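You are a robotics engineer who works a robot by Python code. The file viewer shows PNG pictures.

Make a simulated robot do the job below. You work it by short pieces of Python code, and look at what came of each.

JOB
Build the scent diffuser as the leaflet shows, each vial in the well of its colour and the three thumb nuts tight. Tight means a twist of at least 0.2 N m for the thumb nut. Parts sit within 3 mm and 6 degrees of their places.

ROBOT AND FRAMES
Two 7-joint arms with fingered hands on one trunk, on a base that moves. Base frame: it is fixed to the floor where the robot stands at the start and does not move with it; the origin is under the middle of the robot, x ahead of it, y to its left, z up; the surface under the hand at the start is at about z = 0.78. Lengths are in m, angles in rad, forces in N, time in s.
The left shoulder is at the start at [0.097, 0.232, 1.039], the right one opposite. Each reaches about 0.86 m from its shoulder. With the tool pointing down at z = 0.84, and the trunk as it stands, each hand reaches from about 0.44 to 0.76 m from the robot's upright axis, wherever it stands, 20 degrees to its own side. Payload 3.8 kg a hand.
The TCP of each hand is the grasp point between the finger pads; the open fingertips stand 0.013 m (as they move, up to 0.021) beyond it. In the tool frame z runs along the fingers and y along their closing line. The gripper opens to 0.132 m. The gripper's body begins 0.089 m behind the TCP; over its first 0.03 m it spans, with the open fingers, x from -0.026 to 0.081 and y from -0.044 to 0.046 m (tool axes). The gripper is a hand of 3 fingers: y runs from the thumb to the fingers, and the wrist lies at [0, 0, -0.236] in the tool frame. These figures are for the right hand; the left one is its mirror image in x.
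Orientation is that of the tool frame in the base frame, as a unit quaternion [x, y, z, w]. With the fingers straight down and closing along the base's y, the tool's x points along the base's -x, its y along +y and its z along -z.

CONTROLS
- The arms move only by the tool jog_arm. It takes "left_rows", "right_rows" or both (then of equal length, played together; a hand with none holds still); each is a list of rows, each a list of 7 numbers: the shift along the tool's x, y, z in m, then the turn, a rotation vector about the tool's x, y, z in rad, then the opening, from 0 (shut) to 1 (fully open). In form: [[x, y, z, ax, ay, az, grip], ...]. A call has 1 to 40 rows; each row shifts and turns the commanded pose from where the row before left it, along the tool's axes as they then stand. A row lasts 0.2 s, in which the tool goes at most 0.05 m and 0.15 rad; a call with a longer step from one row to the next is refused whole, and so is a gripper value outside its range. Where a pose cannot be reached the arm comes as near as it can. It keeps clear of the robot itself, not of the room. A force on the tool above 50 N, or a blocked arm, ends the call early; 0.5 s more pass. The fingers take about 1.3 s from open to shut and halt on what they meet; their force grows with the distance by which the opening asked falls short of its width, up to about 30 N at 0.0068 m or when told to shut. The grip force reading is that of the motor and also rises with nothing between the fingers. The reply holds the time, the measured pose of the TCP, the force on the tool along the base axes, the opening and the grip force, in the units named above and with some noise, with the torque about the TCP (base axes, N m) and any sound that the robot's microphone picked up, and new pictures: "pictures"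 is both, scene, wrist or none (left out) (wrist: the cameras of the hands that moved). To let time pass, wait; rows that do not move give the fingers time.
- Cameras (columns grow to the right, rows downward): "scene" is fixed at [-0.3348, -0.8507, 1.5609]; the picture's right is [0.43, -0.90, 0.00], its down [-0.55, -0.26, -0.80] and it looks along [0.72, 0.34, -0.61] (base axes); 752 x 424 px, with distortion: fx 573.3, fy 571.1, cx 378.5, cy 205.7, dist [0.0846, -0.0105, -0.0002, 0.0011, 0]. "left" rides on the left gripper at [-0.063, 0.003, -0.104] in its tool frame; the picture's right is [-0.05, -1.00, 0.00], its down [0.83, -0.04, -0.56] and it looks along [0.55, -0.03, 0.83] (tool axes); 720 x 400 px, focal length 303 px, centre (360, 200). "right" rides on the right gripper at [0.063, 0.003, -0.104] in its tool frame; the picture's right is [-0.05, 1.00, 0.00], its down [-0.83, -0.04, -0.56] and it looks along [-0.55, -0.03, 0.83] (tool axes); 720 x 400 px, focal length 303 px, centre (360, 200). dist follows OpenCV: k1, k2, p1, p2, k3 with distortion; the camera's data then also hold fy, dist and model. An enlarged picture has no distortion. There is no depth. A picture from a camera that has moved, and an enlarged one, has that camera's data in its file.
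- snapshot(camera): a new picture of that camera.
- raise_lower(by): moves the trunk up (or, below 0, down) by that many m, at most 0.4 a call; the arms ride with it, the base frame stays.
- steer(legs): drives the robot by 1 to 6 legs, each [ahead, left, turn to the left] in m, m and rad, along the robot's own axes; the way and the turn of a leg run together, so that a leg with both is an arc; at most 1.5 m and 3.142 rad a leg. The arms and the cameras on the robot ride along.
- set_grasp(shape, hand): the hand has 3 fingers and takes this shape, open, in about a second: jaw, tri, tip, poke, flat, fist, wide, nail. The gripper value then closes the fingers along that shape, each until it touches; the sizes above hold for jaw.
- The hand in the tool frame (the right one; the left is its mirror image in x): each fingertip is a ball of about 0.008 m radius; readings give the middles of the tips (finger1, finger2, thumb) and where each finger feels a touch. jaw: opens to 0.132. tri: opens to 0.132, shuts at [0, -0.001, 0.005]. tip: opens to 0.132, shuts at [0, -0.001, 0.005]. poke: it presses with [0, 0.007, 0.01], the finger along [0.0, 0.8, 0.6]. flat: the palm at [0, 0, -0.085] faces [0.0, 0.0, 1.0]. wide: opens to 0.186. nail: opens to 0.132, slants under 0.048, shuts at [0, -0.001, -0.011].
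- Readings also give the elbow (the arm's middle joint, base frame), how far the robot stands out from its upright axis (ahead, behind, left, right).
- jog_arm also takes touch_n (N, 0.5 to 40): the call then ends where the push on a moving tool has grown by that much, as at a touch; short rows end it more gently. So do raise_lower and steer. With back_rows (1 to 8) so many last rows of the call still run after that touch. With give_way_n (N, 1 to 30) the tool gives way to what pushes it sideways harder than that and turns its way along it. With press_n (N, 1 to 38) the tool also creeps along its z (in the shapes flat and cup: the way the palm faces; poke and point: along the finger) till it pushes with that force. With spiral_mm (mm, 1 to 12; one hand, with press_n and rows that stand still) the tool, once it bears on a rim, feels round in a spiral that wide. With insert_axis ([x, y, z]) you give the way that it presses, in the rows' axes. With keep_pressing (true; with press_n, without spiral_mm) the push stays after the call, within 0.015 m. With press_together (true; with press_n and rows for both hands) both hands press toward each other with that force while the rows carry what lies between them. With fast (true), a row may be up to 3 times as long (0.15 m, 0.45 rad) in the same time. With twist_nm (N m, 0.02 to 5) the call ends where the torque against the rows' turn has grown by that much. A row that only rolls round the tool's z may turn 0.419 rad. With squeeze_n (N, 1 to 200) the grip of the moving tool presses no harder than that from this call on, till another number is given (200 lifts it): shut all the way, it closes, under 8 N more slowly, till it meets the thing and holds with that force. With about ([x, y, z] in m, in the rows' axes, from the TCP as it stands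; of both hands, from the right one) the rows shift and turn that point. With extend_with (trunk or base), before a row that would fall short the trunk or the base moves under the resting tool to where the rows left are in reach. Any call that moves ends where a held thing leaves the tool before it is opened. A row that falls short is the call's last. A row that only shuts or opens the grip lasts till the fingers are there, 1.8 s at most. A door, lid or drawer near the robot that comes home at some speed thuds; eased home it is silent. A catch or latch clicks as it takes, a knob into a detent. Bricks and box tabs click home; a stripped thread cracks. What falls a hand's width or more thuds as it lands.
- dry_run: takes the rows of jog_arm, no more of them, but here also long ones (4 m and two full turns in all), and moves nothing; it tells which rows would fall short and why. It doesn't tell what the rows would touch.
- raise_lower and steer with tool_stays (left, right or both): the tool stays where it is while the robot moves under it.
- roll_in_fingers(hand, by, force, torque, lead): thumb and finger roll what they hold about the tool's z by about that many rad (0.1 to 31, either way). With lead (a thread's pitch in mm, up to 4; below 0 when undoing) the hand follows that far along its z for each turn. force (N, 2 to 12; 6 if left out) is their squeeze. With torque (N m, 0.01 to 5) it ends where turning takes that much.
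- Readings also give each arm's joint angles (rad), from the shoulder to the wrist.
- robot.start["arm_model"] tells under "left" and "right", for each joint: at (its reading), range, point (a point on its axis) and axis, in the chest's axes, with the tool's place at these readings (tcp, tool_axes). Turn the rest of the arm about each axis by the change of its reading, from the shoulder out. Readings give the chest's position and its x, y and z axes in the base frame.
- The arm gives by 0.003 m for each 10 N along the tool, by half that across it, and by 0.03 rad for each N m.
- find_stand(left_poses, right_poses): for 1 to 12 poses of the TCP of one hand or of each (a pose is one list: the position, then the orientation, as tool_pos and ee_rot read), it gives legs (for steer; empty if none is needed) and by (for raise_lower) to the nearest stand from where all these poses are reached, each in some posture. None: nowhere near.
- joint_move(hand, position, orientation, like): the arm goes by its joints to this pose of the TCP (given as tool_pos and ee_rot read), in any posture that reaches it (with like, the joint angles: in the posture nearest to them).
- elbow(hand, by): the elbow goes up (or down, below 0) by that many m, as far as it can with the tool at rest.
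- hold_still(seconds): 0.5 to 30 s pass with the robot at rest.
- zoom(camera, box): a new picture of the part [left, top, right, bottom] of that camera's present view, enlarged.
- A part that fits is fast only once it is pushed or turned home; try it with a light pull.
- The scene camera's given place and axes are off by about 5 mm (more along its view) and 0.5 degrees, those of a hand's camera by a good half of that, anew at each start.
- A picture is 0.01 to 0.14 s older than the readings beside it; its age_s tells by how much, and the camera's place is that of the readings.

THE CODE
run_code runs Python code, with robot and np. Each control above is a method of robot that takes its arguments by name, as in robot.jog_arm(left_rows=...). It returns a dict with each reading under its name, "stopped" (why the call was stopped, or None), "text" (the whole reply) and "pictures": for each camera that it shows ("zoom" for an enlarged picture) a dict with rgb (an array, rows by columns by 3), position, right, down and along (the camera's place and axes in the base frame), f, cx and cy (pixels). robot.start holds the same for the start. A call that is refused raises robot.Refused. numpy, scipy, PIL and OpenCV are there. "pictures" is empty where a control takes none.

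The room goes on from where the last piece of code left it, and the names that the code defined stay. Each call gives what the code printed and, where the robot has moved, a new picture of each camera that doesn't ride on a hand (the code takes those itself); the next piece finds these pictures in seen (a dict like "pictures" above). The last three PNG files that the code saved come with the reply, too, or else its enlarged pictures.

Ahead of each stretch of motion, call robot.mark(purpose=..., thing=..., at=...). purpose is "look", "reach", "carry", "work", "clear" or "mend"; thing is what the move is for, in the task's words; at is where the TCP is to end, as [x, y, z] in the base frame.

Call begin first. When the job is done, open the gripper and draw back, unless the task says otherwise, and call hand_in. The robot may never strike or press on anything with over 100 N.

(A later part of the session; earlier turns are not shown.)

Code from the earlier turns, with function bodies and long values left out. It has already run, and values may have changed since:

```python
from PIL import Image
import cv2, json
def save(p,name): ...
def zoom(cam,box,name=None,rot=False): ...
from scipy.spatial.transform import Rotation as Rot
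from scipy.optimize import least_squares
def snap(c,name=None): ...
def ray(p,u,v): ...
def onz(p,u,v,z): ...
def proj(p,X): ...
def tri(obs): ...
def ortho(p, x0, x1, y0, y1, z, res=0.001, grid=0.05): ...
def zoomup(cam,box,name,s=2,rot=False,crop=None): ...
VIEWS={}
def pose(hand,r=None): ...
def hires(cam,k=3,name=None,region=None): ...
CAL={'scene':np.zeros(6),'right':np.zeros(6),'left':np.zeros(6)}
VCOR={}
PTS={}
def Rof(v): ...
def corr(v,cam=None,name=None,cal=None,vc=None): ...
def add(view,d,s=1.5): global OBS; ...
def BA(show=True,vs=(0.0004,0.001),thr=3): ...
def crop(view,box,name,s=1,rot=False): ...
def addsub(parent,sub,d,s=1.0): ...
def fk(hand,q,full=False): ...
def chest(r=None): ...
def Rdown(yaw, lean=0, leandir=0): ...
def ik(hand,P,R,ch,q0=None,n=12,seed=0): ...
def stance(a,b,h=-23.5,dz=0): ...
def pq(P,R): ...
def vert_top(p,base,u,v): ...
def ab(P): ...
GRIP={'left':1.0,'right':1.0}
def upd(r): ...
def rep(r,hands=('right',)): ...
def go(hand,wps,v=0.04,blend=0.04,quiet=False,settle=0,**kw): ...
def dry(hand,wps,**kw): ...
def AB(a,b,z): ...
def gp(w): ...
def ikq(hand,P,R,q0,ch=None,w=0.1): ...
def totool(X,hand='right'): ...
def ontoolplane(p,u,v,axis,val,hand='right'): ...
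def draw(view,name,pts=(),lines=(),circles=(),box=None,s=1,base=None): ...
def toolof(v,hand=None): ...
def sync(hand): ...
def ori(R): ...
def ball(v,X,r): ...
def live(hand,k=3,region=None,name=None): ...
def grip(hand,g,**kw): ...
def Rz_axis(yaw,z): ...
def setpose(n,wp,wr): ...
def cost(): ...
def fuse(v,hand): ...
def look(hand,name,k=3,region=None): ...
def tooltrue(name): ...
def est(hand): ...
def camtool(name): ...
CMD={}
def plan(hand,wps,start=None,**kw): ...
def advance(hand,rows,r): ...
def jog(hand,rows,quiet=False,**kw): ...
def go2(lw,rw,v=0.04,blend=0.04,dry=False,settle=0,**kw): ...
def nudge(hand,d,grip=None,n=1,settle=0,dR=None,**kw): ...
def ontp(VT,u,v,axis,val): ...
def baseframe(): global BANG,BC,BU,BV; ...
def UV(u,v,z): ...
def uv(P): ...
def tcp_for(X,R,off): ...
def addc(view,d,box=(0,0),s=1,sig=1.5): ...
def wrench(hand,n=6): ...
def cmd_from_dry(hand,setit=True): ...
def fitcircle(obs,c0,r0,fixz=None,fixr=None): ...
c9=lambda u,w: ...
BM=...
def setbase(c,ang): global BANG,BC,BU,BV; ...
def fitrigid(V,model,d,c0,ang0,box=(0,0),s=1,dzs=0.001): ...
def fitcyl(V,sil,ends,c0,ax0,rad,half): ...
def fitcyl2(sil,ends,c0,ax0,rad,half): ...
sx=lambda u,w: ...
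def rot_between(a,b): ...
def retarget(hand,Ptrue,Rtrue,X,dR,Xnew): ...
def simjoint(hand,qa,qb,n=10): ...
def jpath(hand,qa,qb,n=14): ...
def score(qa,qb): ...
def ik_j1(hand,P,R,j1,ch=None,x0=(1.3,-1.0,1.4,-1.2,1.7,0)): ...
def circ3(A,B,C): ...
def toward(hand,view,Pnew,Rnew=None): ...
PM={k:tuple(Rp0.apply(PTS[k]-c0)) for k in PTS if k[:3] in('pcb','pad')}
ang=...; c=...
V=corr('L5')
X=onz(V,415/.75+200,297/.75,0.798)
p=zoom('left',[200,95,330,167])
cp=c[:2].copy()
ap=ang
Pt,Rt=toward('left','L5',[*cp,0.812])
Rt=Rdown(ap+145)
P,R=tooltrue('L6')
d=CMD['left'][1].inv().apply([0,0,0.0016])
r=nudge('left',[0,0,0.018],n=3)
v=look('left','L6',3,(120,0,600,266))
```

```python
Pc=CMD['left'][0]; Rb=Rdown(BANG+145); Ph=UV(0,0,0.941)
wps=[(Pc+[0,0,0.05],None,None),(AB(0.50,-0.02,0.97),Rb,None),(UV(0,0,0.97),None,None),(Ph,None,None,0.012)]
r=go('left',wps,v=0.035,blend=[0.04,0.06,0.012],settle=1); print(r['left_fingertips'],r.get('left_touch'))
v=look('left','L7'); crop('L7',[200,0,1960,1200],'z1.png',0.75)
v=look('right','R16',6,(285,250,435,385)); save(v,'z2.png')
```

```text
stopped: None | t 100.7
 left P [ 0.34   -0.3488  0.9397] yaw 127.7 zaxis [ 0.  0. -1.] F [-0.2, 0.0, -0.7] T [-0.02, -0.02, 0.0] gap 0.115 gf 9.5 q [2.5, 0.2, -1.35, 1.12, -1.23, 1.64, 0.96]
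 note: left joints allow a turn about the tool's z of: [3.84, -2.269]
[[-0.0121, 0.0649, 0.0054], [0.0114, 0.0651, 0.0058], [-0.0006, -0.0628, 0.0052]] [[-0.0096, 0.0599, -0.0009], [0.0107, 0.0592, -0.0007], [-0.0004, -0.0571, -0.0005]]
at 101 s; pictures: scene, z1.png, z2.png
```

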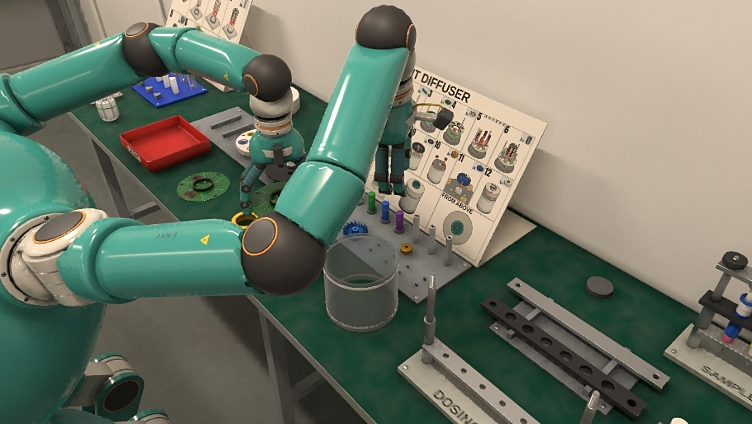

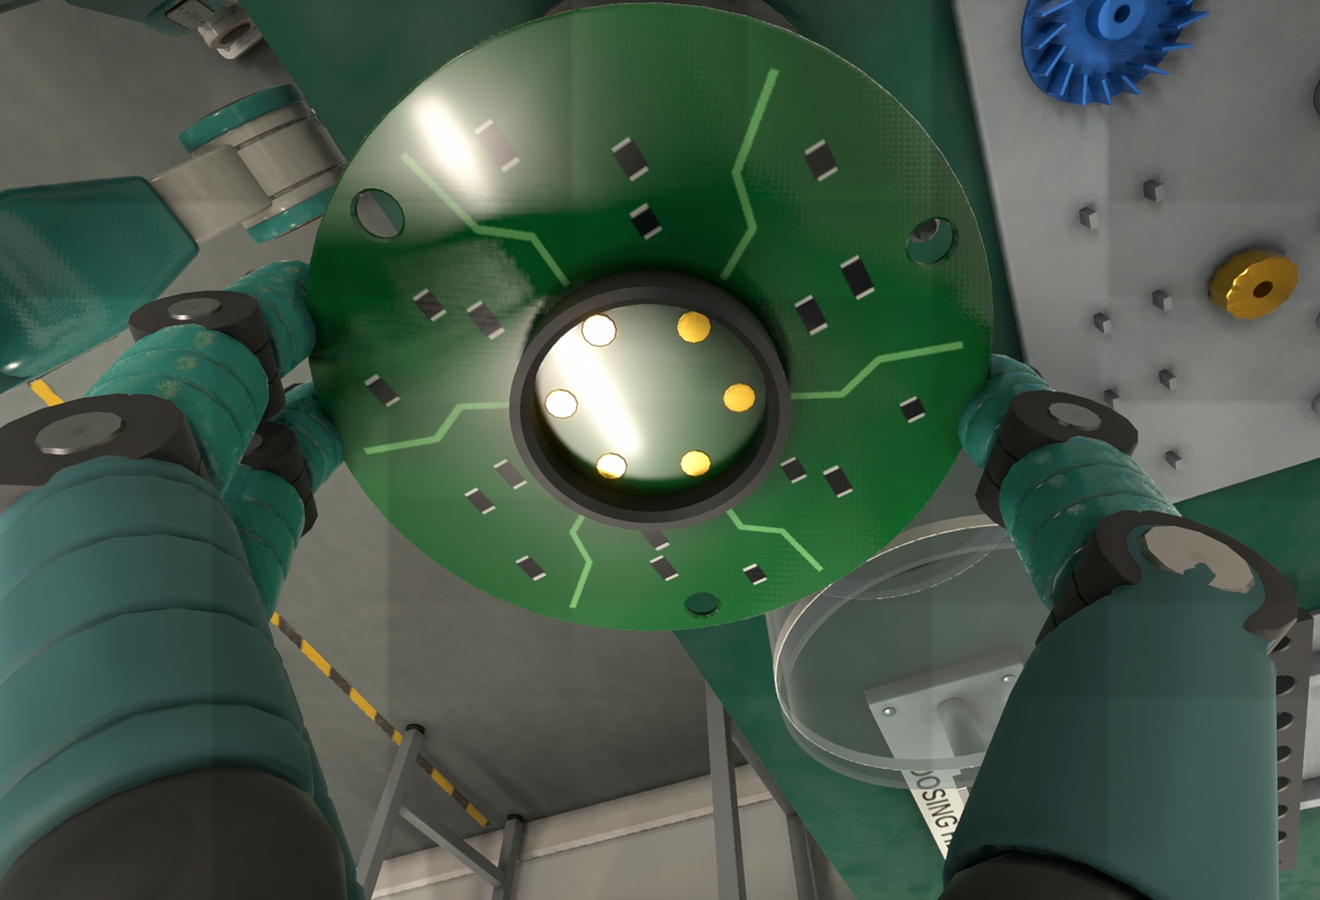

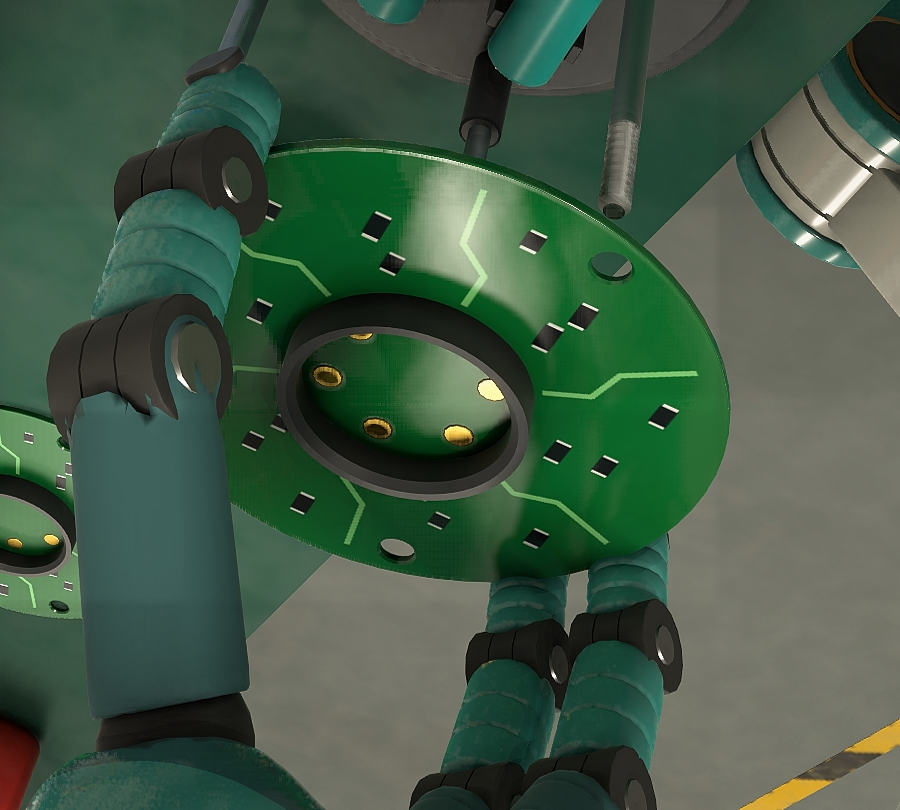

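```python
def px(view,d,box=(0,0),s=1,sig=1.0): return [(view,k,(u+.5)/s-.5+box[0],(w+.5)/s-.5+box[1],sig) for k,(u,w) in d.items()]
def sub(parent,sb,d,sig=1.0,s=1):
    a=VIEWS[parent]; b=VIEWS[sb]
    return [(parent,k,((u+.5)/s-.5-b['cx'])/b['f']*a['f']+a['cx'],((w+.5)/s-.5-b['cy'])/b['f']*a['f']+a['cy'],sig) for k,(u,w) in d.items()]
def solve(obs,objs,vs=(0.0006,0.0012),show=True):
    """objs: name -> (model dict, P0, R0, sigma6); keys 'obj:point' or map points"""
    views=sorted({o[0] for o in obs}); on=list(objs)
    def poses(x):
        return {n:(objs[n][1]+x[6*i:6*i+3],Rot.from_rotvec(x[6*i+3:6*i+6])*objs[n][2]) for i,n in enumerate(on)}
    def res(x):
        ps=poses(x); Vs={v:corr(VIEWS[v],vc=x[6*len(on)+6*i:6*len(on)+6*i+6]) for i,v in enumerate(views)}; r=[]
        for v,k,u,w,sg in obs:
            if ':' in k: n,kk=k.split(':'); X=ps[n][0]+ps[n][1].apply(objs[n][0][kk])
            else: X=PTS[k]; sg=np.hypot(sg,0.0003*Vs[v]['f']/np.linalg.norm(X-Vs[v]['position']))
            r.append((proj(Vs[v],X)[0]-[u,w])/sg)
        for i,n in enumerate(on): r.append(x[6*i:6*i+6]/objs[n][3])
        for i,v in enumerate(views): r.append(x[6*len(on)+6*i:6*len(on)+6*i+6]/(([vs[0]]*3+[vs[1]]*3) if VIEWS[v]['cam']!='scene' else [3e-4]*3+[2e-4]*3))
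        return np.concatenate(r)
    s=least_squares(res,np.zeros(6*(len(on)+len(views))),x_scale=1e-3,loss='soft_l1',f_scale=2)
    for i,v in enumerate(views): VCOR[v]=s.x[6*len(on)+6*i:6*len(on)+6*i+6]
    e=np.linalg.norm(s.fun[:2*len(obs)].reshape(-1,2),axis=1)
    if show: print('rms %.2f'%np.sqrt((e**2).mean()),[(o[0],o[1],round(x,1)) for o,x in zip(obs,e) if x>3],{v:(VCOR[v]*1000).round(1).tolist() for v in views})
    return poses(s.x)
def Rz(a): return Rot.from_euler('z',a,degrees=True)
def yawof(R): M=R.as_matrix(); return np.degrees(np.arctan2(M[1,0],M[0,0]))
def baseobj(sg=0.002): return (BM,BC.copy(),Rz(BANG),np.array([sg,sg,1e-4,1e-5,1e-5,0.02]))
FREE=np.array([.01,.01,.01,.05,.05,.1])
def rel(ps,n):
    P,R=ps[n]; B,RB=ps['b']; d=RB.inv().apply(P-B); print(n,'rel base',(d*1000).round(2),'yaw %.2f'%yawof(RB.inv()*R),'tilt',np.degrees(RB.inv().apply(R.apply([0,0,1]))[:2]).round(2),'| base',B,'%.2f'%yawof(RB))
PMo={k:np.array(v)-[0,0,0.8002] for k,v in PM.items()}
VIEWS['R16p']=dict(VIEWS['R16'])
obs=px('L7',{'p:pcbA':(377,213),'p:pcbB':(931,241),'p:pcbC':(702,604),'p:pad3':(599,329),'p:pad1':(694,326),'p:pad2':(739,397),'p:pad4':(695,463),'p:pad6':(611,466),'p:pad5':(561,403),'fan':(1121,14),'nut3':(1263,290),'scrD1':(889,711)},(200,0),0.75)
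obs+=px('R16',{'p:pcbC':(611,265),'p:pcbA':(397,550),'p:pad1':(327,376),'p:pad3':(377,428),'p:pad5':(458,435),'b:rodC':(613,210)},sig=1.2)
obs+=sub('R16','R15',{'b:rodA':(399,647),'b:rodB':(165,365),'b:bosA':(481,280),'b:bosB':(301,32),'b:bosC':(658,11)},1.5)
ps=solve(obs,{'p':(PMo,UV(0,0,0.941),Rz(BANG),FREE),'b':baseobj()}); rel(ps,'p')
B,RB=ps['b']
draw('L7','z1.png',pts=[B+RB.apply(BM['rodB'])],circles=[(B+RB.apply(BM['rodB'])-[0,0,.001],.003)],box=(1360,250,1520,390),s=4)
```

```text
rms 1.04 [] {'L7': [0.1, 0.5, -1.2, 0.7, 0.9, 1.3], 'R16': [-0.8, 0.3, -0.5, 1.1, 0.1, 0.1]}
p rel base [ -1.53   0.88 940.51] yaw 0.29 tilt [1.13 0.4 ] | base [ 0.3404 -0.3483  0.    ] -17.34
at 101 s; pictures: z1.png
```

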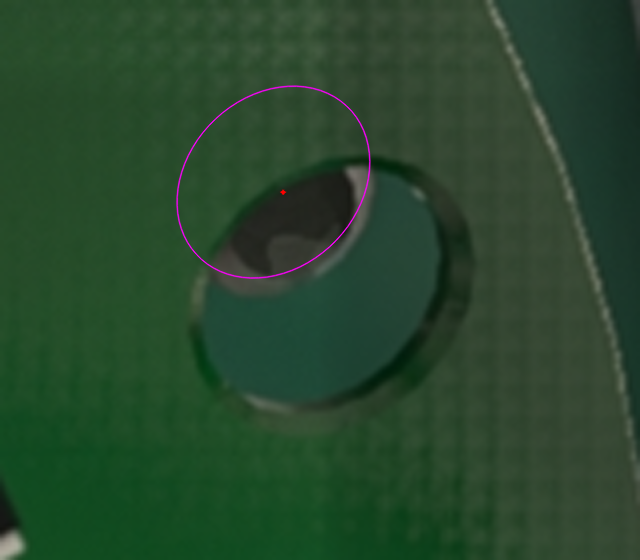

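```python
obs+=[('L7','b:rodB',1431.4,301.1,1.5)]
ps=solve(obs,{'p':(PMo,UV(0,0,0.941),Rz(BANG),FREE),'b':baseobj()}); rel(ps,'p')
def align(hand,view,ps,n,z,level=1.0,off=(0,0),dyaw=0):
    P,R=tooltrue(view); X,RX=ps[n]; B,RB=ps['b']; dR=RB*Rz(dyaw)*RX.inv(); rv=dR.as_rotvec(); rv[:2]*=level
    return retarget(hand,P,R,X,Rot.from_rotvec(rv),np.array([B[0],B[1],z])+RB.apply([*off,0]))
P,R=tooltrue('L7'); HELD=(R.inv().apply(ps['p'][0]-P),R.inv()*ps['p'][1]); setbase(ps['b'][0],yawof(ps['b'][1]))
Pt,Rt=align('left','L7',ps,'p',0.9335,level=0.8)
r=go('left',[(Pt,Rt,None)],v=0.004,settle=2)
v=look('left','L8',6,(210,60,520,290))
V=VIEWS['L8']; im=V['rgb']
def tile(ims,name,s=1):
    h=max(i.shape[0] for i in ims); o=np.concatenate([np.pad(i,((0,h-i.shape[0]),(0,6),(0,0))) for i in ims],1); Image.fromarray(cv2.resize(o,None,fx=s,fy=s,interpolation=cv2.INTER_CUBIC)).save(name)
def patch(V,X,h=90):
    u,w=proj(V,X)[0].round().astype(int); im=np.pad(V['rgb'],((h,h),(h,h),(0,0))); return im[w:w+2*h,u:u+2*h]
P,R=tooltrue('L8'); Vc=corr('L8'); tile([patch(Vc,P+R.apply(HELD[0]+HELD[1].apply(PMo['pcb'+k]))) for k in 'ABC'],'z1.png',2)
v=look('right','R17',6,(330,270,420,350)); crop('R17',[0,0,540,480],'z2.png',1.5)
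```

```text
rms 1.03 [] {'L7': [0.1, 0.5, -1.4, 0.4, 0.9, 1.3], 'R16': [-0.8, 0.2, -0.5, 0.8, 0.3, 0.0]}
p rel base [ -1.54   1.2  940.28] yaw 0.33 tilt [1.12 0.41] | base [ 0.3404 -0.3486  0.    ] -17.37
stopped: None | t 101.6
 left P [ 0.3403 -0.3507  0.932 ] yaw 127.4 zaxis [ 0.015 -0.001 -1.   ] F [0.3, -1.2, 0.5] T [0.0, 0.01, 0.03] gap 0.115 gf 8.7 q [2.5, 0.2, -1.36, 1.13, -1.25, 1.63, 0.96]
 note: left joints allow a turn about the tool's z of: [3.84, -2.094]
at 102 s; pictures: scene, z1.png, z2.png
```

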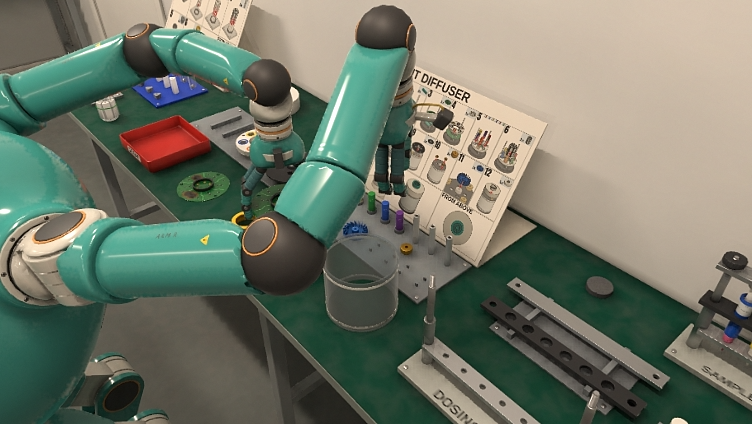

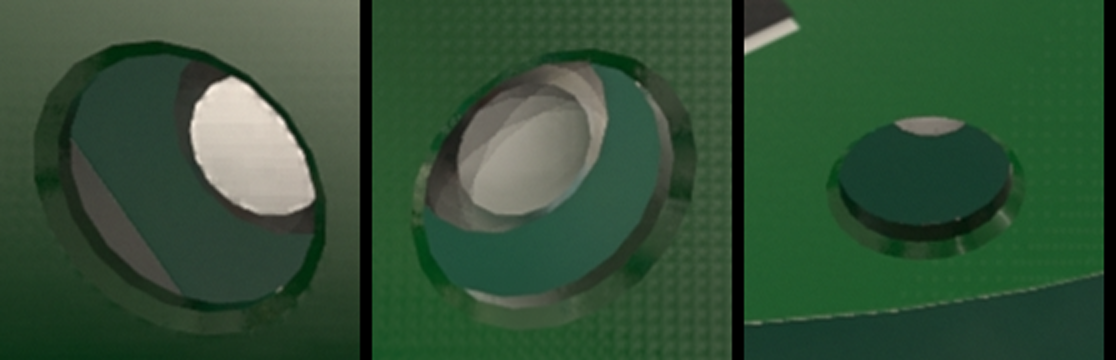

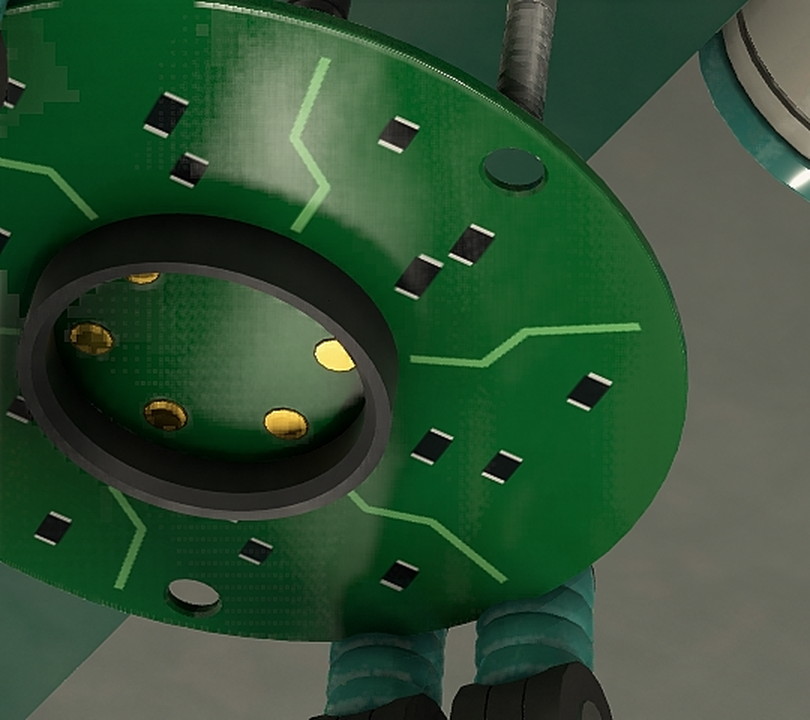

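```python
Rc=CMD['left'][1]; d=Rc.apply([0,-0.0004,0])
def rowsfor(hand,steps,grip=None):
    R=CMD[hand][1]; g=GRIP[hand] if grip is None else grip
    return [[*map(float,R.inv().apply(s)),0,0,0,g] for s in steps]
dz=lambda z:np.array([0,0,z])
rows=rowsfor('left',[d+dz(-0.002),dz(-0.003),dz(-0.004)]+[dz(-0.005)]*18+[dz(-0.003)]*4)
r=jog('left',rows,touch_n=4); print(r['left_fingertips'],r.get('left_touch'))
v=look('left','L9'); crop('L9',[200,0,1960,1200],'z1.png',0.6)
v=look('right','R18',4,(260,150,460,400)); crop('R18',[0,0,800,1000],'z2.png',0.8)
P,R=tooltrue('L9'); print(uv(P+R.apply(HELD[0])))
```

```text
stopped: None | t 107.0
 left P [ 0.3419 -0.3518  0.8231] yaw 127.4 zaxis [ 0.015 -0.001 -1.   ] F [0.0, 0.2, -0.9] T [-0.04, -0.01, -0.02] gap 0.1131 gf 9.3 q [2.33, 0.17, -1.47, 1.22, -1.37, 1.46, 1.01]
 note: left joints allow a turn about the tool's z of: [4.014, -2.094]
[[-0.0124, 0.0666, 0.0054], [0.0115, 0.0647, 0.0053], [-0.0006, -0.0629, 0.0046]] [[-0.0106, 0.0609, -0.0016], [0.01, 0.06, -0.001], [-0.0003, -0.0556, -0.0017]]
[ 0.0012 -0.0012  0.8251]
at 107 s; pictures: scene, z1.png, z2.png
```

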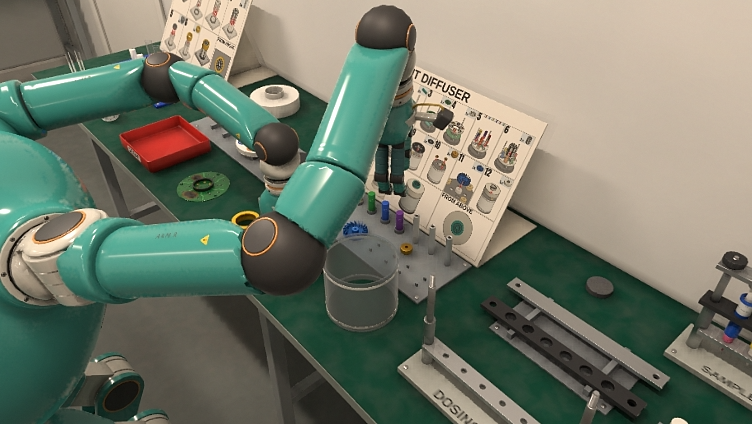

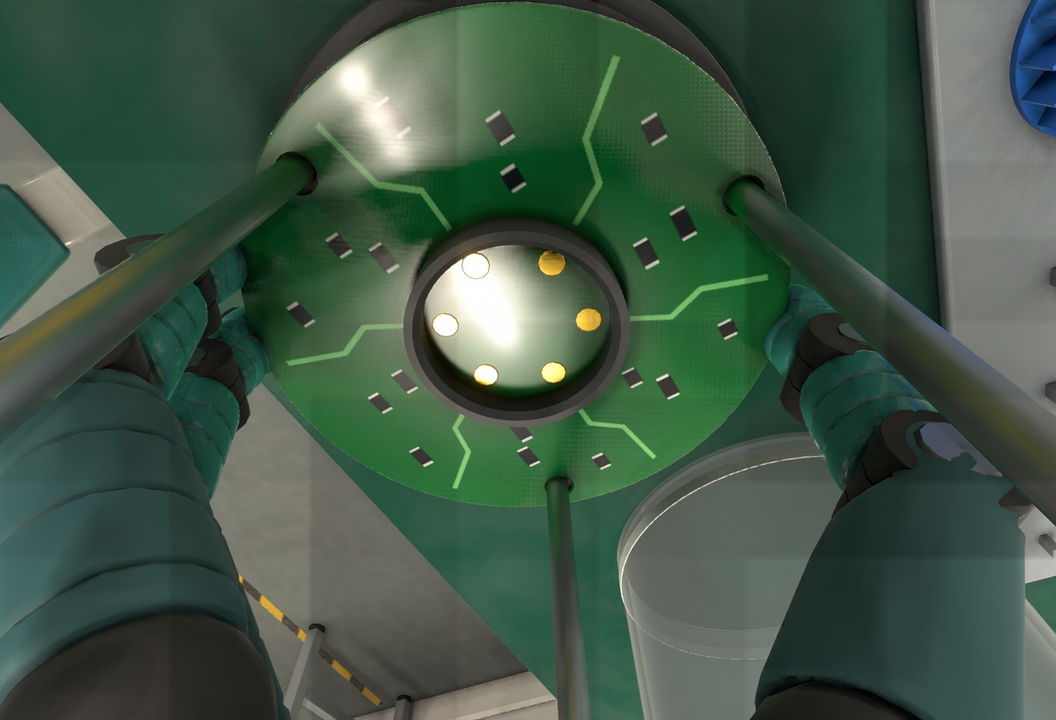

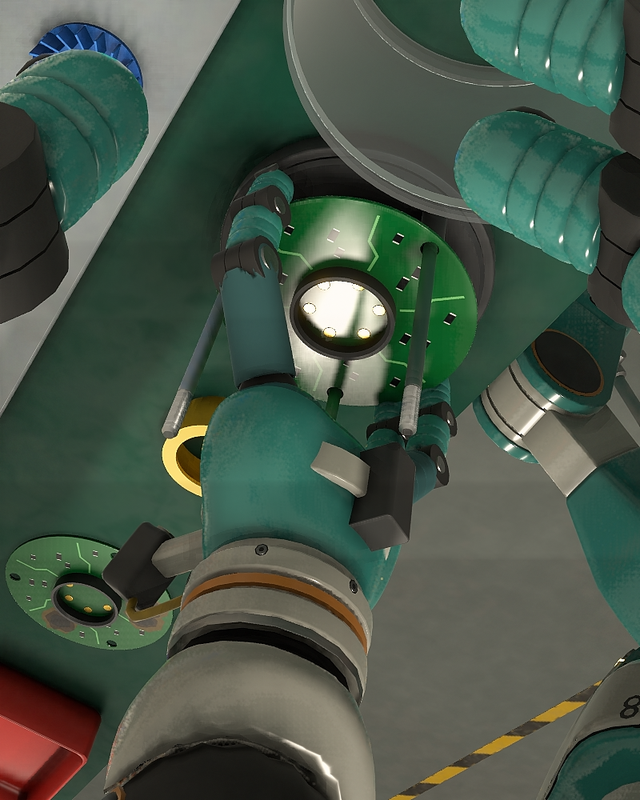

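```python
r=jog('left',rowsfor('left',[dz(-0.0015)]*3),touch_n=2.5); P,R=est('left'); print(uv(P+R.apply(HELD[0])),r.get('left_touch'))
v=look('right','R18',6,(360,215,420,260)); crop('R18',[0,0,360,270],'z2.png',2)
```

```text
stopped: stopped in row 3 (left hand): the force on the tool changed by as much as was asked; the commanded pose now lies on the row's line, as far along as the tool got | t 108.2
 left P [ 0.3425 -0.3522  0.823 ] yaw 127.4 zaxis [ 0.013 -0.002 -1.   ] F [-0.4, 0.4, 1.1] T [0.01, -0.01, -0.03] gap 0.113 gf 9.4 q [2.33, 0.17, -1.47, 1.22, -1.37, 1.46, 1.01]
 note: left joints allow a turn about the tool's z of: [4.014, -2.618] / stopped in row 3 (left hand): the force on the tool changed by as much as was asked; the commanded pose now lies on the row's line, as far along as the tool got
[ 0.0016 -0.0015  0.8247] [[-0.0106, 0.0599, -0.0016], [0.0099, 0.0603, -0.0023], [0.0006, -0.0562, -0.0012]]
at 108 s; pictures: scene, z2.png
```

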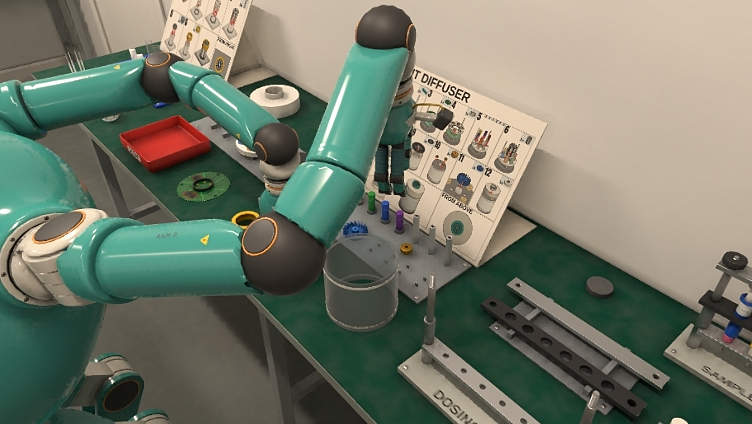

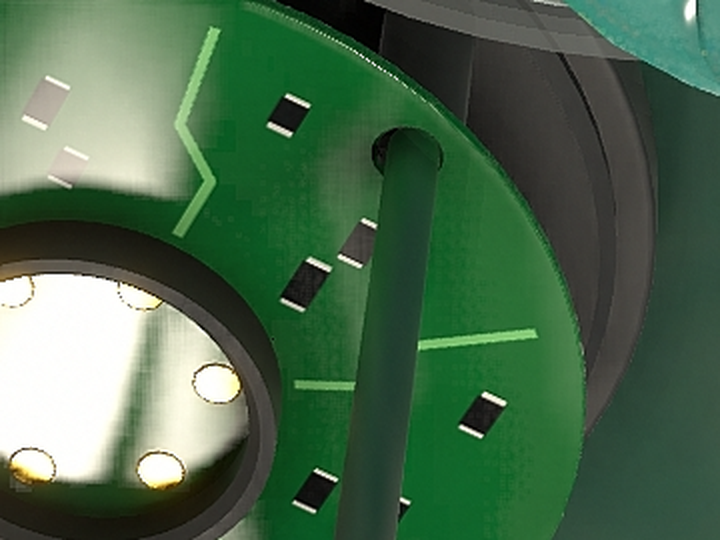

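```python
cr,ar,_=circ3(*[PTS['rg'+k] for k in 'ABC']); Pc=cmd_from_dry('left')
robot.mark(purpose='clear',thing='circuit board',at=[float(Pc[0]),float(Pc[1]),0.96])
r=grip('left',1.0,quiet=True)
robot.mark(purpose='reach',thing='well ring',at=[*map(float,cr),0.808])
Rh=Rdown(ar+145)
wps=[(np.array([Pc[0],Pc[1],0.975]),None,None),(AB(0.53,0.0,0.96),Rh,None),(np.array([*cr,0.90]),None,None),(np.array([*cr,0.85]),None,None,0.02)]
r=go('left',wps,v=0.04,blend=[0.025,0.06,0.04],settle=1)
v=look('left','L10'); P,R=tooltrue('L10'); print(P,ori(R))
draw('L10','z1.png',pts=[PTS[k] for k in PTS if k[:2] in('rg','tp') or k[0]=='w'],box=(500,0,1800,900),s=0.9)
v=look('right','R19',6,(285,185,435,360)); crop('R19',[0,0,900,1050],'z2.png',0.9)
```

```text
stopped: None | t 113.5
 left P [ 0.668  -0.0539  0.8489] yaw 121.3 zaxis [ 0.006  0.002 -1.   ] F [0.8, -0.6, 0.5] T [-0.02, -0.01, 0.0] gap 0.1317 gf 0.0 q [2.09, 1.06, -1.38, 1.34, -1.43, 1.58, 0.12]
 note: left joints allow a turn about the tool's z of: [3.142, -2.793]
[ 0.6677 -0.0541  0.8486] yaw 121.22 z [ 0.0058  0.0021 -1.    ]
at 114 s; pictures: scene, z1.png, z2.png
```

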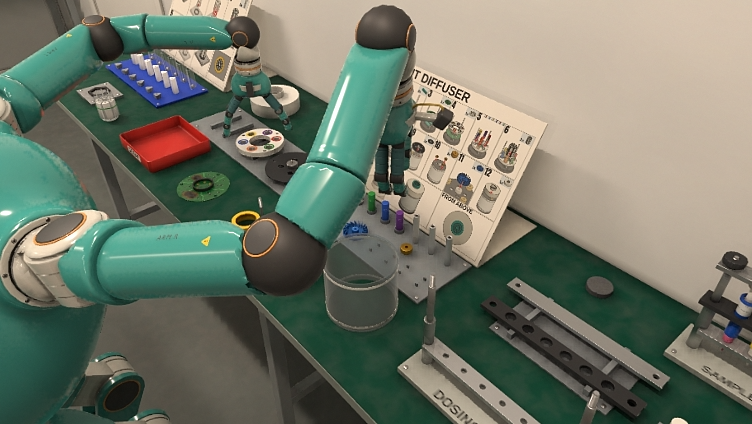

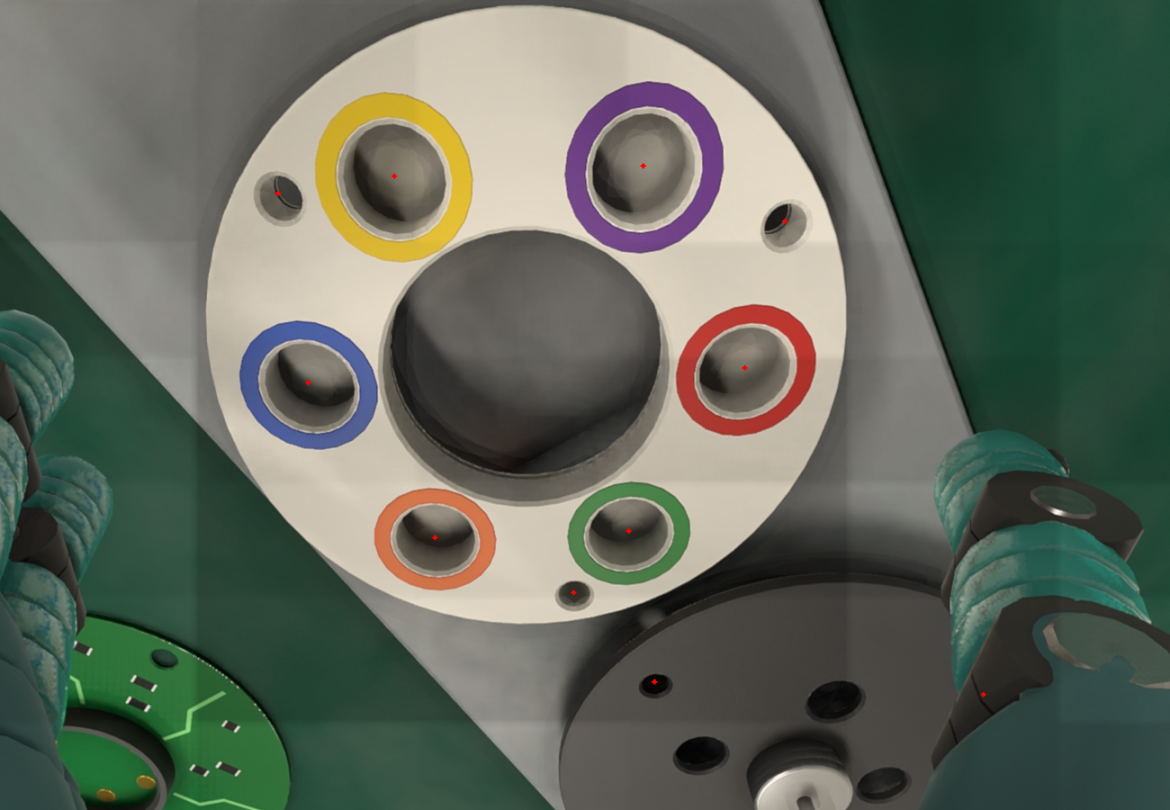

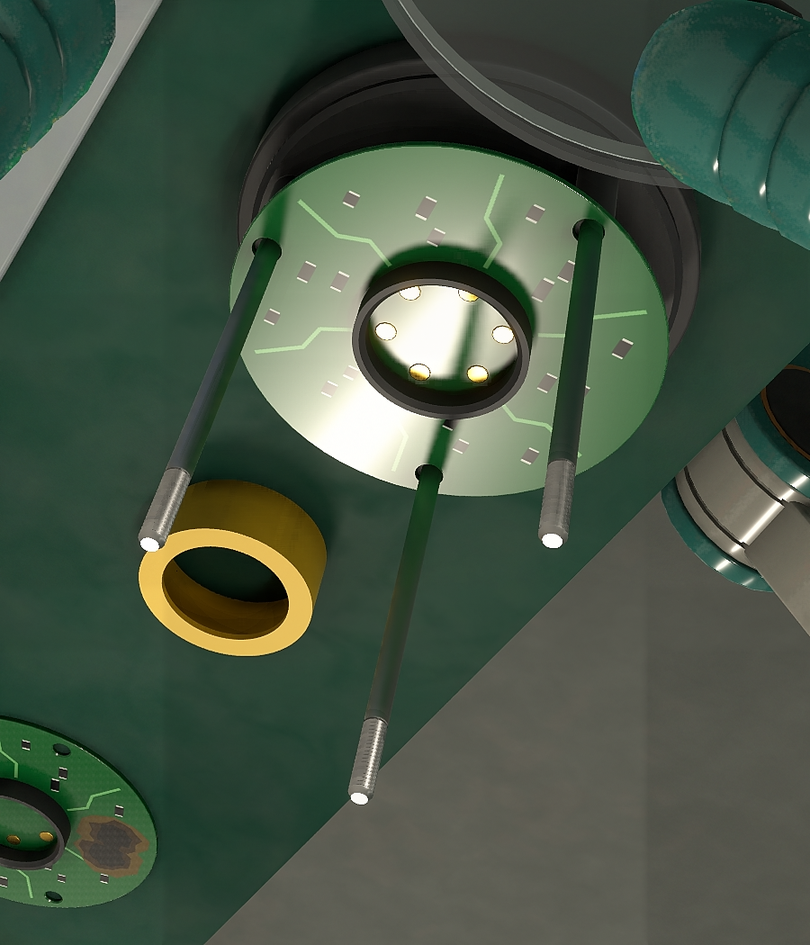

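```python
addc('L10',dict(rgA=(279,198),rgB=(786,225),rgC=(574,595),wY=(394,180),wP=(644,169),wR=(746,371),wB=(309,386),wO=(435,540),wG=(629,534),tpL=(655,685)),(500,0),0.9,1.0)
BA(show=False,vs=(0.0005,0.001)); print(CAL['left']*1000,VCOR['L10']*1000)
cr,ar,_=circ3(*[PTS['rg'+k] for k in 'ABC']); zr=PTS['rgA'][2]; print(cr,ar,zr,PTS['tpL'])
RM={k:Rz(-ar).apply(PTS[k]-[*cr,zr]) for k in PTS if k[:2]=='rg' or k[0]=='w'}; print({k:v.round(4).tolist() for k,v in RM.items()})
Pt,Rt=toward('left','L10',[*cr,0.8075]); 
rows=plan('left',[(Pt,None,None)],v=0.015)+[[0]*6+[gp(.098)]]*2
r=jog('left',rows,squeeze_n=14); print(r['left_fingertips'],r.get('left_touch'))
```

```text
[-0.1357  4.1887 -1.3906  0.6554  0.0452  0.4147] [ 0.1993  0.2603 -0.3214  0.2277 -0.1414 -0.1094]
[ 0.6686 -0.0545] -23.599015689468406 0.8105447796698795 [ 0.6159 -0.1308  0.8017]
{'rgA': [-0.0178, 0.049, 0.0], 'rgB': [0.0522, -0.0, 0.0001], 'rgC': [-0.0178, -0.049, 0.0001], 'wB': [-0.0354, 0.0206, 0.0001], 'wG': [0.0002, -0.0412, 0.0001], 'wO': [-0.0354, -0.0206, 0.0001], 'wP': [0.0358, 0.0206, 0.0001], 'wR': [0.0358, -0.0206, 0.0001], 'wY': [0.0002, 0.041, 0.0001]}
stopped: None | t 115.9
 left P [ 0.6692 -0.0544  0.8091] yaw 121.3 zaxis [ 0.006  0.002 -1.   ] F [-0.5, -0.3, -0.2] T [-0.03, -0.05, 0.02] gap 0.1113 gf 14.0 q [2.02, 1.04, -1.41, 1.34, -1.46, 1.5, 0.13]
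 note: left joints allow a turn about the tool's z of: [3.142, -2.793]
[[-0.0115, 0.0631, 0.0051], [0.012, 0.0628, 0.0056], [-0.0002, -0.066, 0.005]] [[-0.01, 0.0574, 0.0049], [0.0094, 0.0569, 0.0064], [0.0, -0.0587, 0.0007]]
at 116 s; pictures: scene
```

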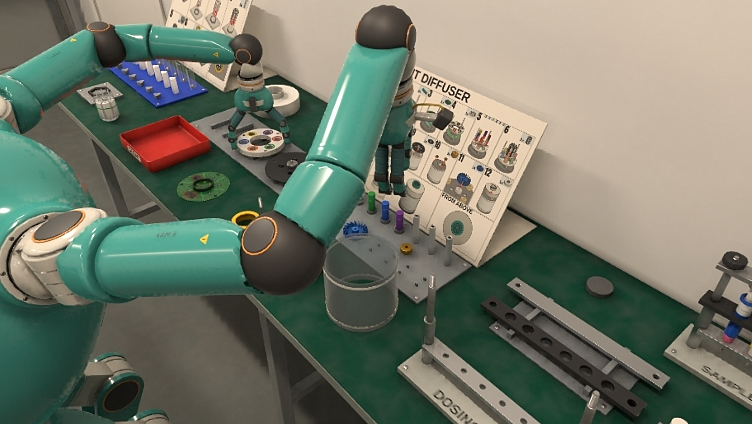

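```python
Pc=CMD['left'][0]; Rb=Rdown(BANG+145); Ph=UV(0,0,0.948)
robot.mark(purpose='carry',thing='well ring',at=UV(0,0,0.837).tolist())
wps=[(Pc+[0,0,0.015],None,None,0.01),(Pc+[0,0,0.08],None,None),(AB(0.50,-0.05,0.98),Rb,None),(UV(0,0,0.98),None,None),(Ph,None,None,0.012)]
r=go('left',wps,v=0.035,blend=[0,0.04,0.05,0.012],settle=1); print(r['left_fingertips'],r.get('left_touch'))
v=look('left','L11'); crop('L11',[500,0,1960,1000],'z1.png',0.8)
v=look('right','R20',6,(285,250,435,385)); save(v,'z2.png')
```

```text
stopped: None | t 120.4
 left P [ 0.3426 -0.3509  0.9482] yaw 127.4 zaxis [ 0.004 -0.001 -1.   ] F [0.5, -0.4, -0.5] T [-0.03, -0.03, 0.01] gap 0.1105 gf 14.1 q [2.51, 0.2, -1.34, 1.09, -1.24, 1.66, 0.94]
 note: left joints allow a turn about the tool's z of: [3.84, -2.443]
[[-0.0115, 0.0631, 0.0051], [0.0121, 0.063, 0.0049], [-0.0006, -0.0645, 0.0051]] [[-0.0094, 0.0567, 0.0046], [0.0102, 0.0564, 0.0063], [-0.0005, -0.0592, 0.0013]]
at 120 s; pictures: scene, z1.png, z2.png
```

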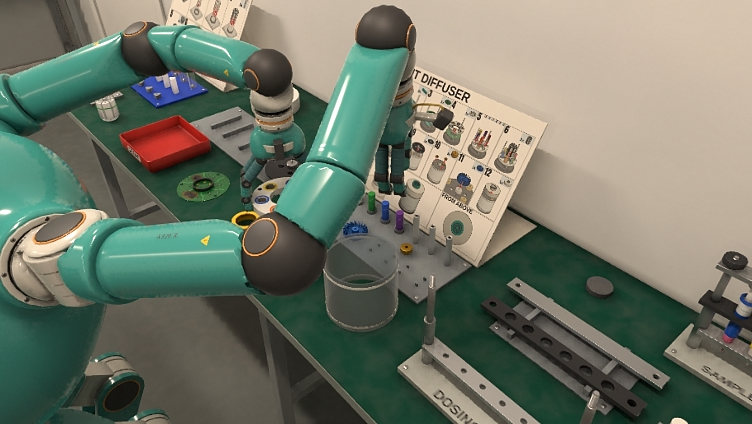

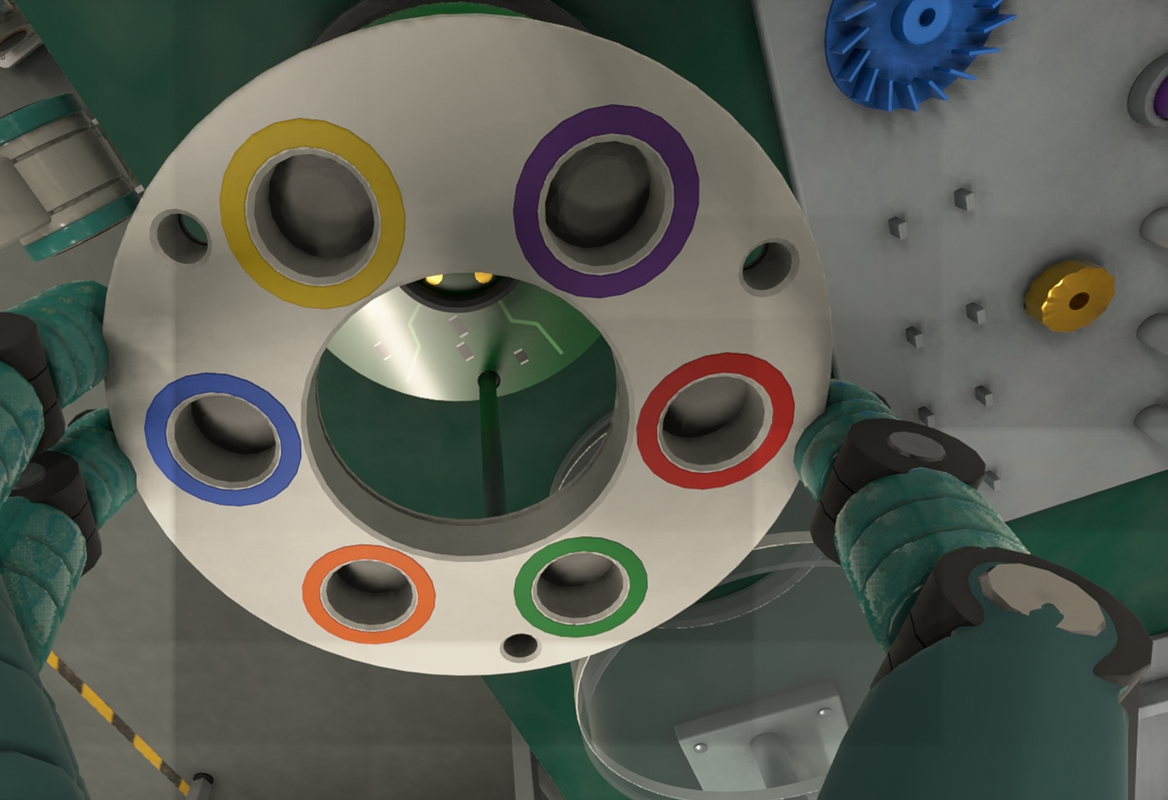

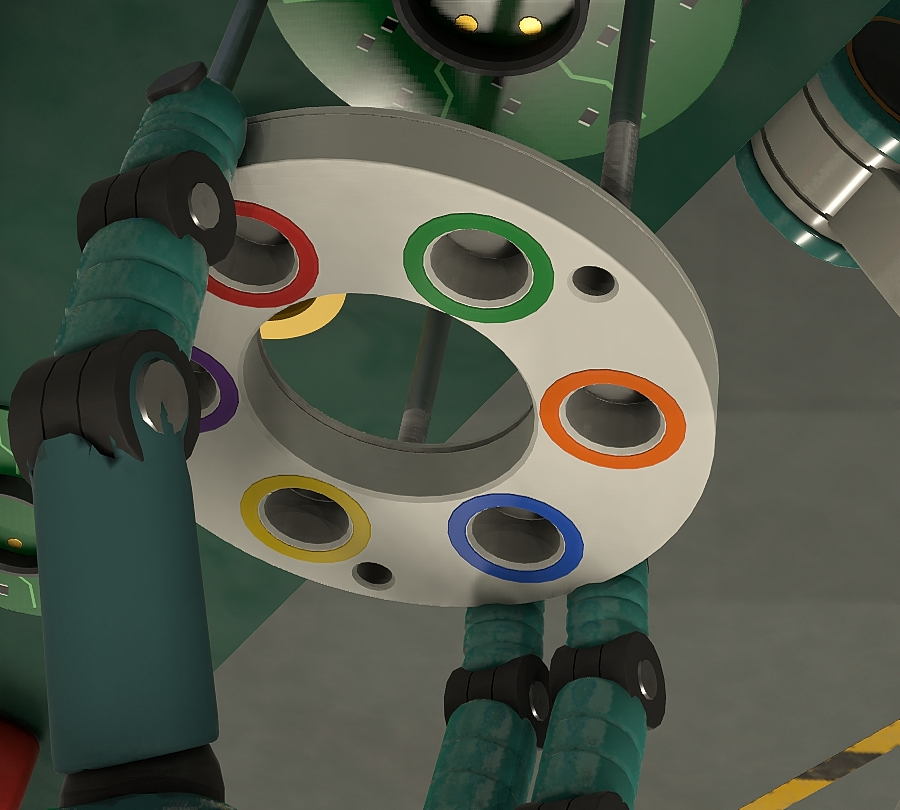

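```python
from scipy.ndimage import map_coordinates,gaussian_filter1d
def findcircle(V,c,rad,nrm=(0,0,1.),search=0.002,n=72,freer=False,minin=0.35,sign=None):
    nrm=np.array(nrm,float); e1=np.cross(nrm,[0.3,0.5,0.81]); e1/=np.linalg.norm(e1); e2=np.cross(nrm,e1); c=np.array(c,float)
    H,W=V['rgb'].shape[:2]; th=np.linspace(0,2*np.pi,n,endpoint=False); D=np.cos(th)[:,None]*e1+np.sin(th)[:,None]*e2; rr=rad
    for it,sr in enumerate((search,max(search/3,0.0005))):
        t=np.linspace(-sr,sr,81); X=c+D[:,None]*(rr+t)[None,:,None]; U=proj(V,X.reshape(-1,3)).reshape(n,81,2)
        ok=((U>=1)&(U<=[W-2,H-2])).all((1,2))
        x0,y0=np.maximum(U.reshape(-1,2).min(0).astype(int)-3,0); x1,y1=U.reshape(-1,2).max(0).astype(int)+4
        sub_=V['rgb'][y0:max(y1,y0+1),x0:max(x1,x0+1)].astype(np.float32)
        if ok.sum()<n*minin or sub_.size==0: return None
        I=np.stack([map_coordinates(sub_[...,k],[U[...,1]-y0,U[...,0]-x0],order=1,mode='nearest') for k in range(3)],-1)
        G=gaussian_filter1d(I,0.00012/(t[1]-t[0]),axis=1,order=1); g=np.linalg.norm(G,axis=2)
        if sign is not None: g=g*(G.sum(2)*sign>0)
        g[~ok]=0; g=g/(np.median(g[ok].max(1))+1e-9); g=np.minimum(g,1.3)+0.01*g
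        # Hough over centre offsets
        gs=np.linspace(-sr,sr,41); DX,DY=np.meshgrid(gs,gs); best=None
        for dr in (np.linspace(-sr/2,sr/2,9) if freer else [0]):
            off=DX[...,None]*np.cos(th)+DY[...,None]*np.sin(th)+dr; idx=np.round((off+sr)/(t[1]-t[0])).astype(int); val=np.where((idx>=0)&(idx<=80),g[np.arange(n),idx.clip(0,80)],0).sum(-1)
            i=np.unravel_index(val.argmax(),val.shape)
            if best is None or val[i]>best[0]: best=(val[i],DX[i],DY[i],dr)
        _,dx,dy,dr=best; pred=dx*np.cos(th)+dy*np.sin(th)+dr
        w=np.abs(t[None]-pred[:,None])<0.0004; j=(g*w).argmax(1); st=g[np.arange(n),j]; e=t[j]; good=ok&(st>0.3)
        if good.sum()<n*minin: return None
        A=np.stack([np.cos(th),np.sin(th),np.ones(n)],1)
        s=least_squares(lambda x:np.concatenate([(A[good]@x-e[good])/1e-4,[x[2]/(1e-3 if freer else 1e-4)]]),[dx,dy,dr],loss='cauchy',x_scale=1e-4)
        c=c+s.x[0]*e1+s.x[1]*e2; rr=rr+s.x[2] if freer else rad; inl=(np.abs(s.fun[:-1])<2).sum()/n
    return c,rr,inl
def wellobs(view,P,R,keys=('wY','wP','wR','wG','wO','wB'),search=0.003,obj='r',show=True):
    V=corr(view); out=[]; rep_={}
    for k in keys:
        f=findcircle(V,P+R.apply(RM[k]),WELLR,R.apply([0,0,1]),search)
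        if f and f[2]>0.42: u,w=proj(V,f[0])[0]; out.append((view,obj+':'+k,u,w,0.6 if f[2]>0.7 else 1.2)); rep_[k]=round(f[2],2)
    if show: print(view,rep_)
    return out
print(findcircle(corr('L10'),PTS['wP'],0.013,search=0.002,freer=True),findcircle(corr('L10'),PTS['wO'],0.013,search=0.002,freer=True))
WELLR=findcircle(corr('L10'),PTS['wP'],0.013,search=0.002,freer=True)[1]
for k,a in dict(wP=30,wY=90,wB=150,wO=-150,wG=-90,wR=-30).items(): RM[k]=0.041*np.array([np.cos(np.radians(a)),np.sin(np.radians(a)),0])
for k in 'ABC': RM['rg'+k]=np.array([*BM['rod'+k][:2],0])
obs=px('L11',{'r:rgA':(181,237),'r:rgB':(769,267),'r:rgC':(519,647),'fan':(927,17),'nut3':(1079,301),'scrD1':(700,748),'b:holeC':(489,378)},(500,0),0.8)
obs+=px('R20',{'r:rgC':(593,283),'r:rgA':(373,575)},sig=1.5)
obs+=sub('R20','R19',{'b:rodA':(359,798),'b:rodB':(149,544),'b:rodC':(552,540)},1.0,0.9)
for k in 'ABC': BM['hole'+k]=(*BM['rod'+k][:2],0.826)
obs=[o for o in obs if o[1]!='b:holeC']
objs={'r':(RM,UV(0,0,0.95),Rz(BANG),FREE),'b':baseobj(0.0005)}
ps=solve(obs,objs); rel(ps,'r')
o2=wellobs('L11',*ps['r'])+wellobs('R20',*ps['r'])
ps=solve(obs+o2,objs); rel(ps,'r')
```

```text
(array([ 0.7093, -0.0502,  0.8106]), np.float64(0.012945196331000101), np.float64(1.0)) (array([ 0.6276, -0.0592,  0.8107]), np.float64(0.012955983894715146), np.float64(1.0))
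rms 0.74 [] {'L11': [-0.2, 0.2, -1.1, 0.6, 0.9, 1.7], 'R20': [-0.7, -0.0, -0.0, -0.2, 0.5, 0.3]}
r rel base [  2.52  -1.93 948.99] yaw 0.09 tilt [ 0.02 -0.01] | base [ 0.3405 -0.3485  0.    ] -17.45
L11 {'wY': np.float64(1.0), 'wP': np.float64(1.0), 'wR': np.float64(1.0), 'wG': np.float64(1.0), 'wO': np.float64(1.0), 'wB': np.float64(1.0)}
R20 {'wY': np.float64(0.99), 'wP': np.float64(0.5), 'wR': np.float64(0.61), 'wG': np.float64(0.99), 'wO': np.float64(1.0), 'wB': np.float64(1.0)}
rms 1.18 [('L11', 'r:rgA', np.float64(3.9))] {'L11': [-0.2, 0.3, -1.1, 0.4, 1.3, 2.2], 'R20': [-0.9, -0.1, -0.0, -0.1, 0.4, -0.2]}
r rel base [  2.56  -2.02 949.26] yaw 0.26 tilt [ 0.34 -0.08] | base [ 0.3404 -0.3486  0.    ] -17.47
at 120 s; pictures: none, as the robot has not moved
```

```python
P,R=tooltrue('L11'); HELD=(R.inv().apply(ps['r'][0]-P),R.inv()*ps['r'][1])
Pt,Rt=align('left','L11',ps,'r',0.9447,level=0)
r=go('left',[(Pt,Rt,None)],v=0.004,settle=2)
VC20=VCOR['R20'].copy()
def ringcheck():
    v=look('right','R21',6,(300,250,425,360)); VCOR['R21']=VC20
    P,R=est('left'); X,RX=P+R.apply(HELD[0]),R*HELD[1]
    o=wellobs('R21',X,RX,keys=('wY','wG','wO','wB'))+sub('R21','R19',{'b:rodA':(359,798),'b:rodB':(149,544),'b:rodC':(552,540)},1.0,0.9)
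    ps2=solve(o,{'r':(RM,X,RX,np.array([.001,.001,.0007,.003,.003,.003])),'b':baseobj(0.0003)}); rel(ps2,'r'); print('by readings',uv(X)); return ps2
ps2=ringcheck()
v=look('left','L12',6,(220,60,520,290)); P,R=tooltrue('L12'); Vc=corr('L12'); tile([patch(Vc,P+R.apply(HELD[0]+HELD[1].apply(RM['rg'+k]))) for k in 'ABC'],'z1.png',2)
```

```text
stopped: None | t 121.3
 left P [ 0.3392 -0.3465  0.9418] yaw 127.6 zaxis [ 0.004  0.001 -1.   ] F [0.3, 0.1, 0.2] T [-0.03, 0.01, 0.0] gap 0.1105 gf 14.0 q [2.5, 0.21, -1.34, 1.13, -1.24, 1.65, 0.96]
 note: left joints allow a turn about the tool's z of: [3.84, -2.094]
R21 {'wY': np.float64(1.0), 'wG': np.float64(0.94), 'wO': np.float64(1.0), 'wB': np.float64(1.0)}
rms 0.31 [] {'R21': [-0.7, -0.1, -0.1, -0.2, 0.3, 0.3]}
r rel base [ -1.44   0.94 944.44] yaw 0.34 tilt [ 0.34 -0.08] | base [ 0.3405 -0.3487 -0.    ] -17.44
by readings [-0.0016  0.      0.9442]
at 121 s; pictures: scene, z1.png
```

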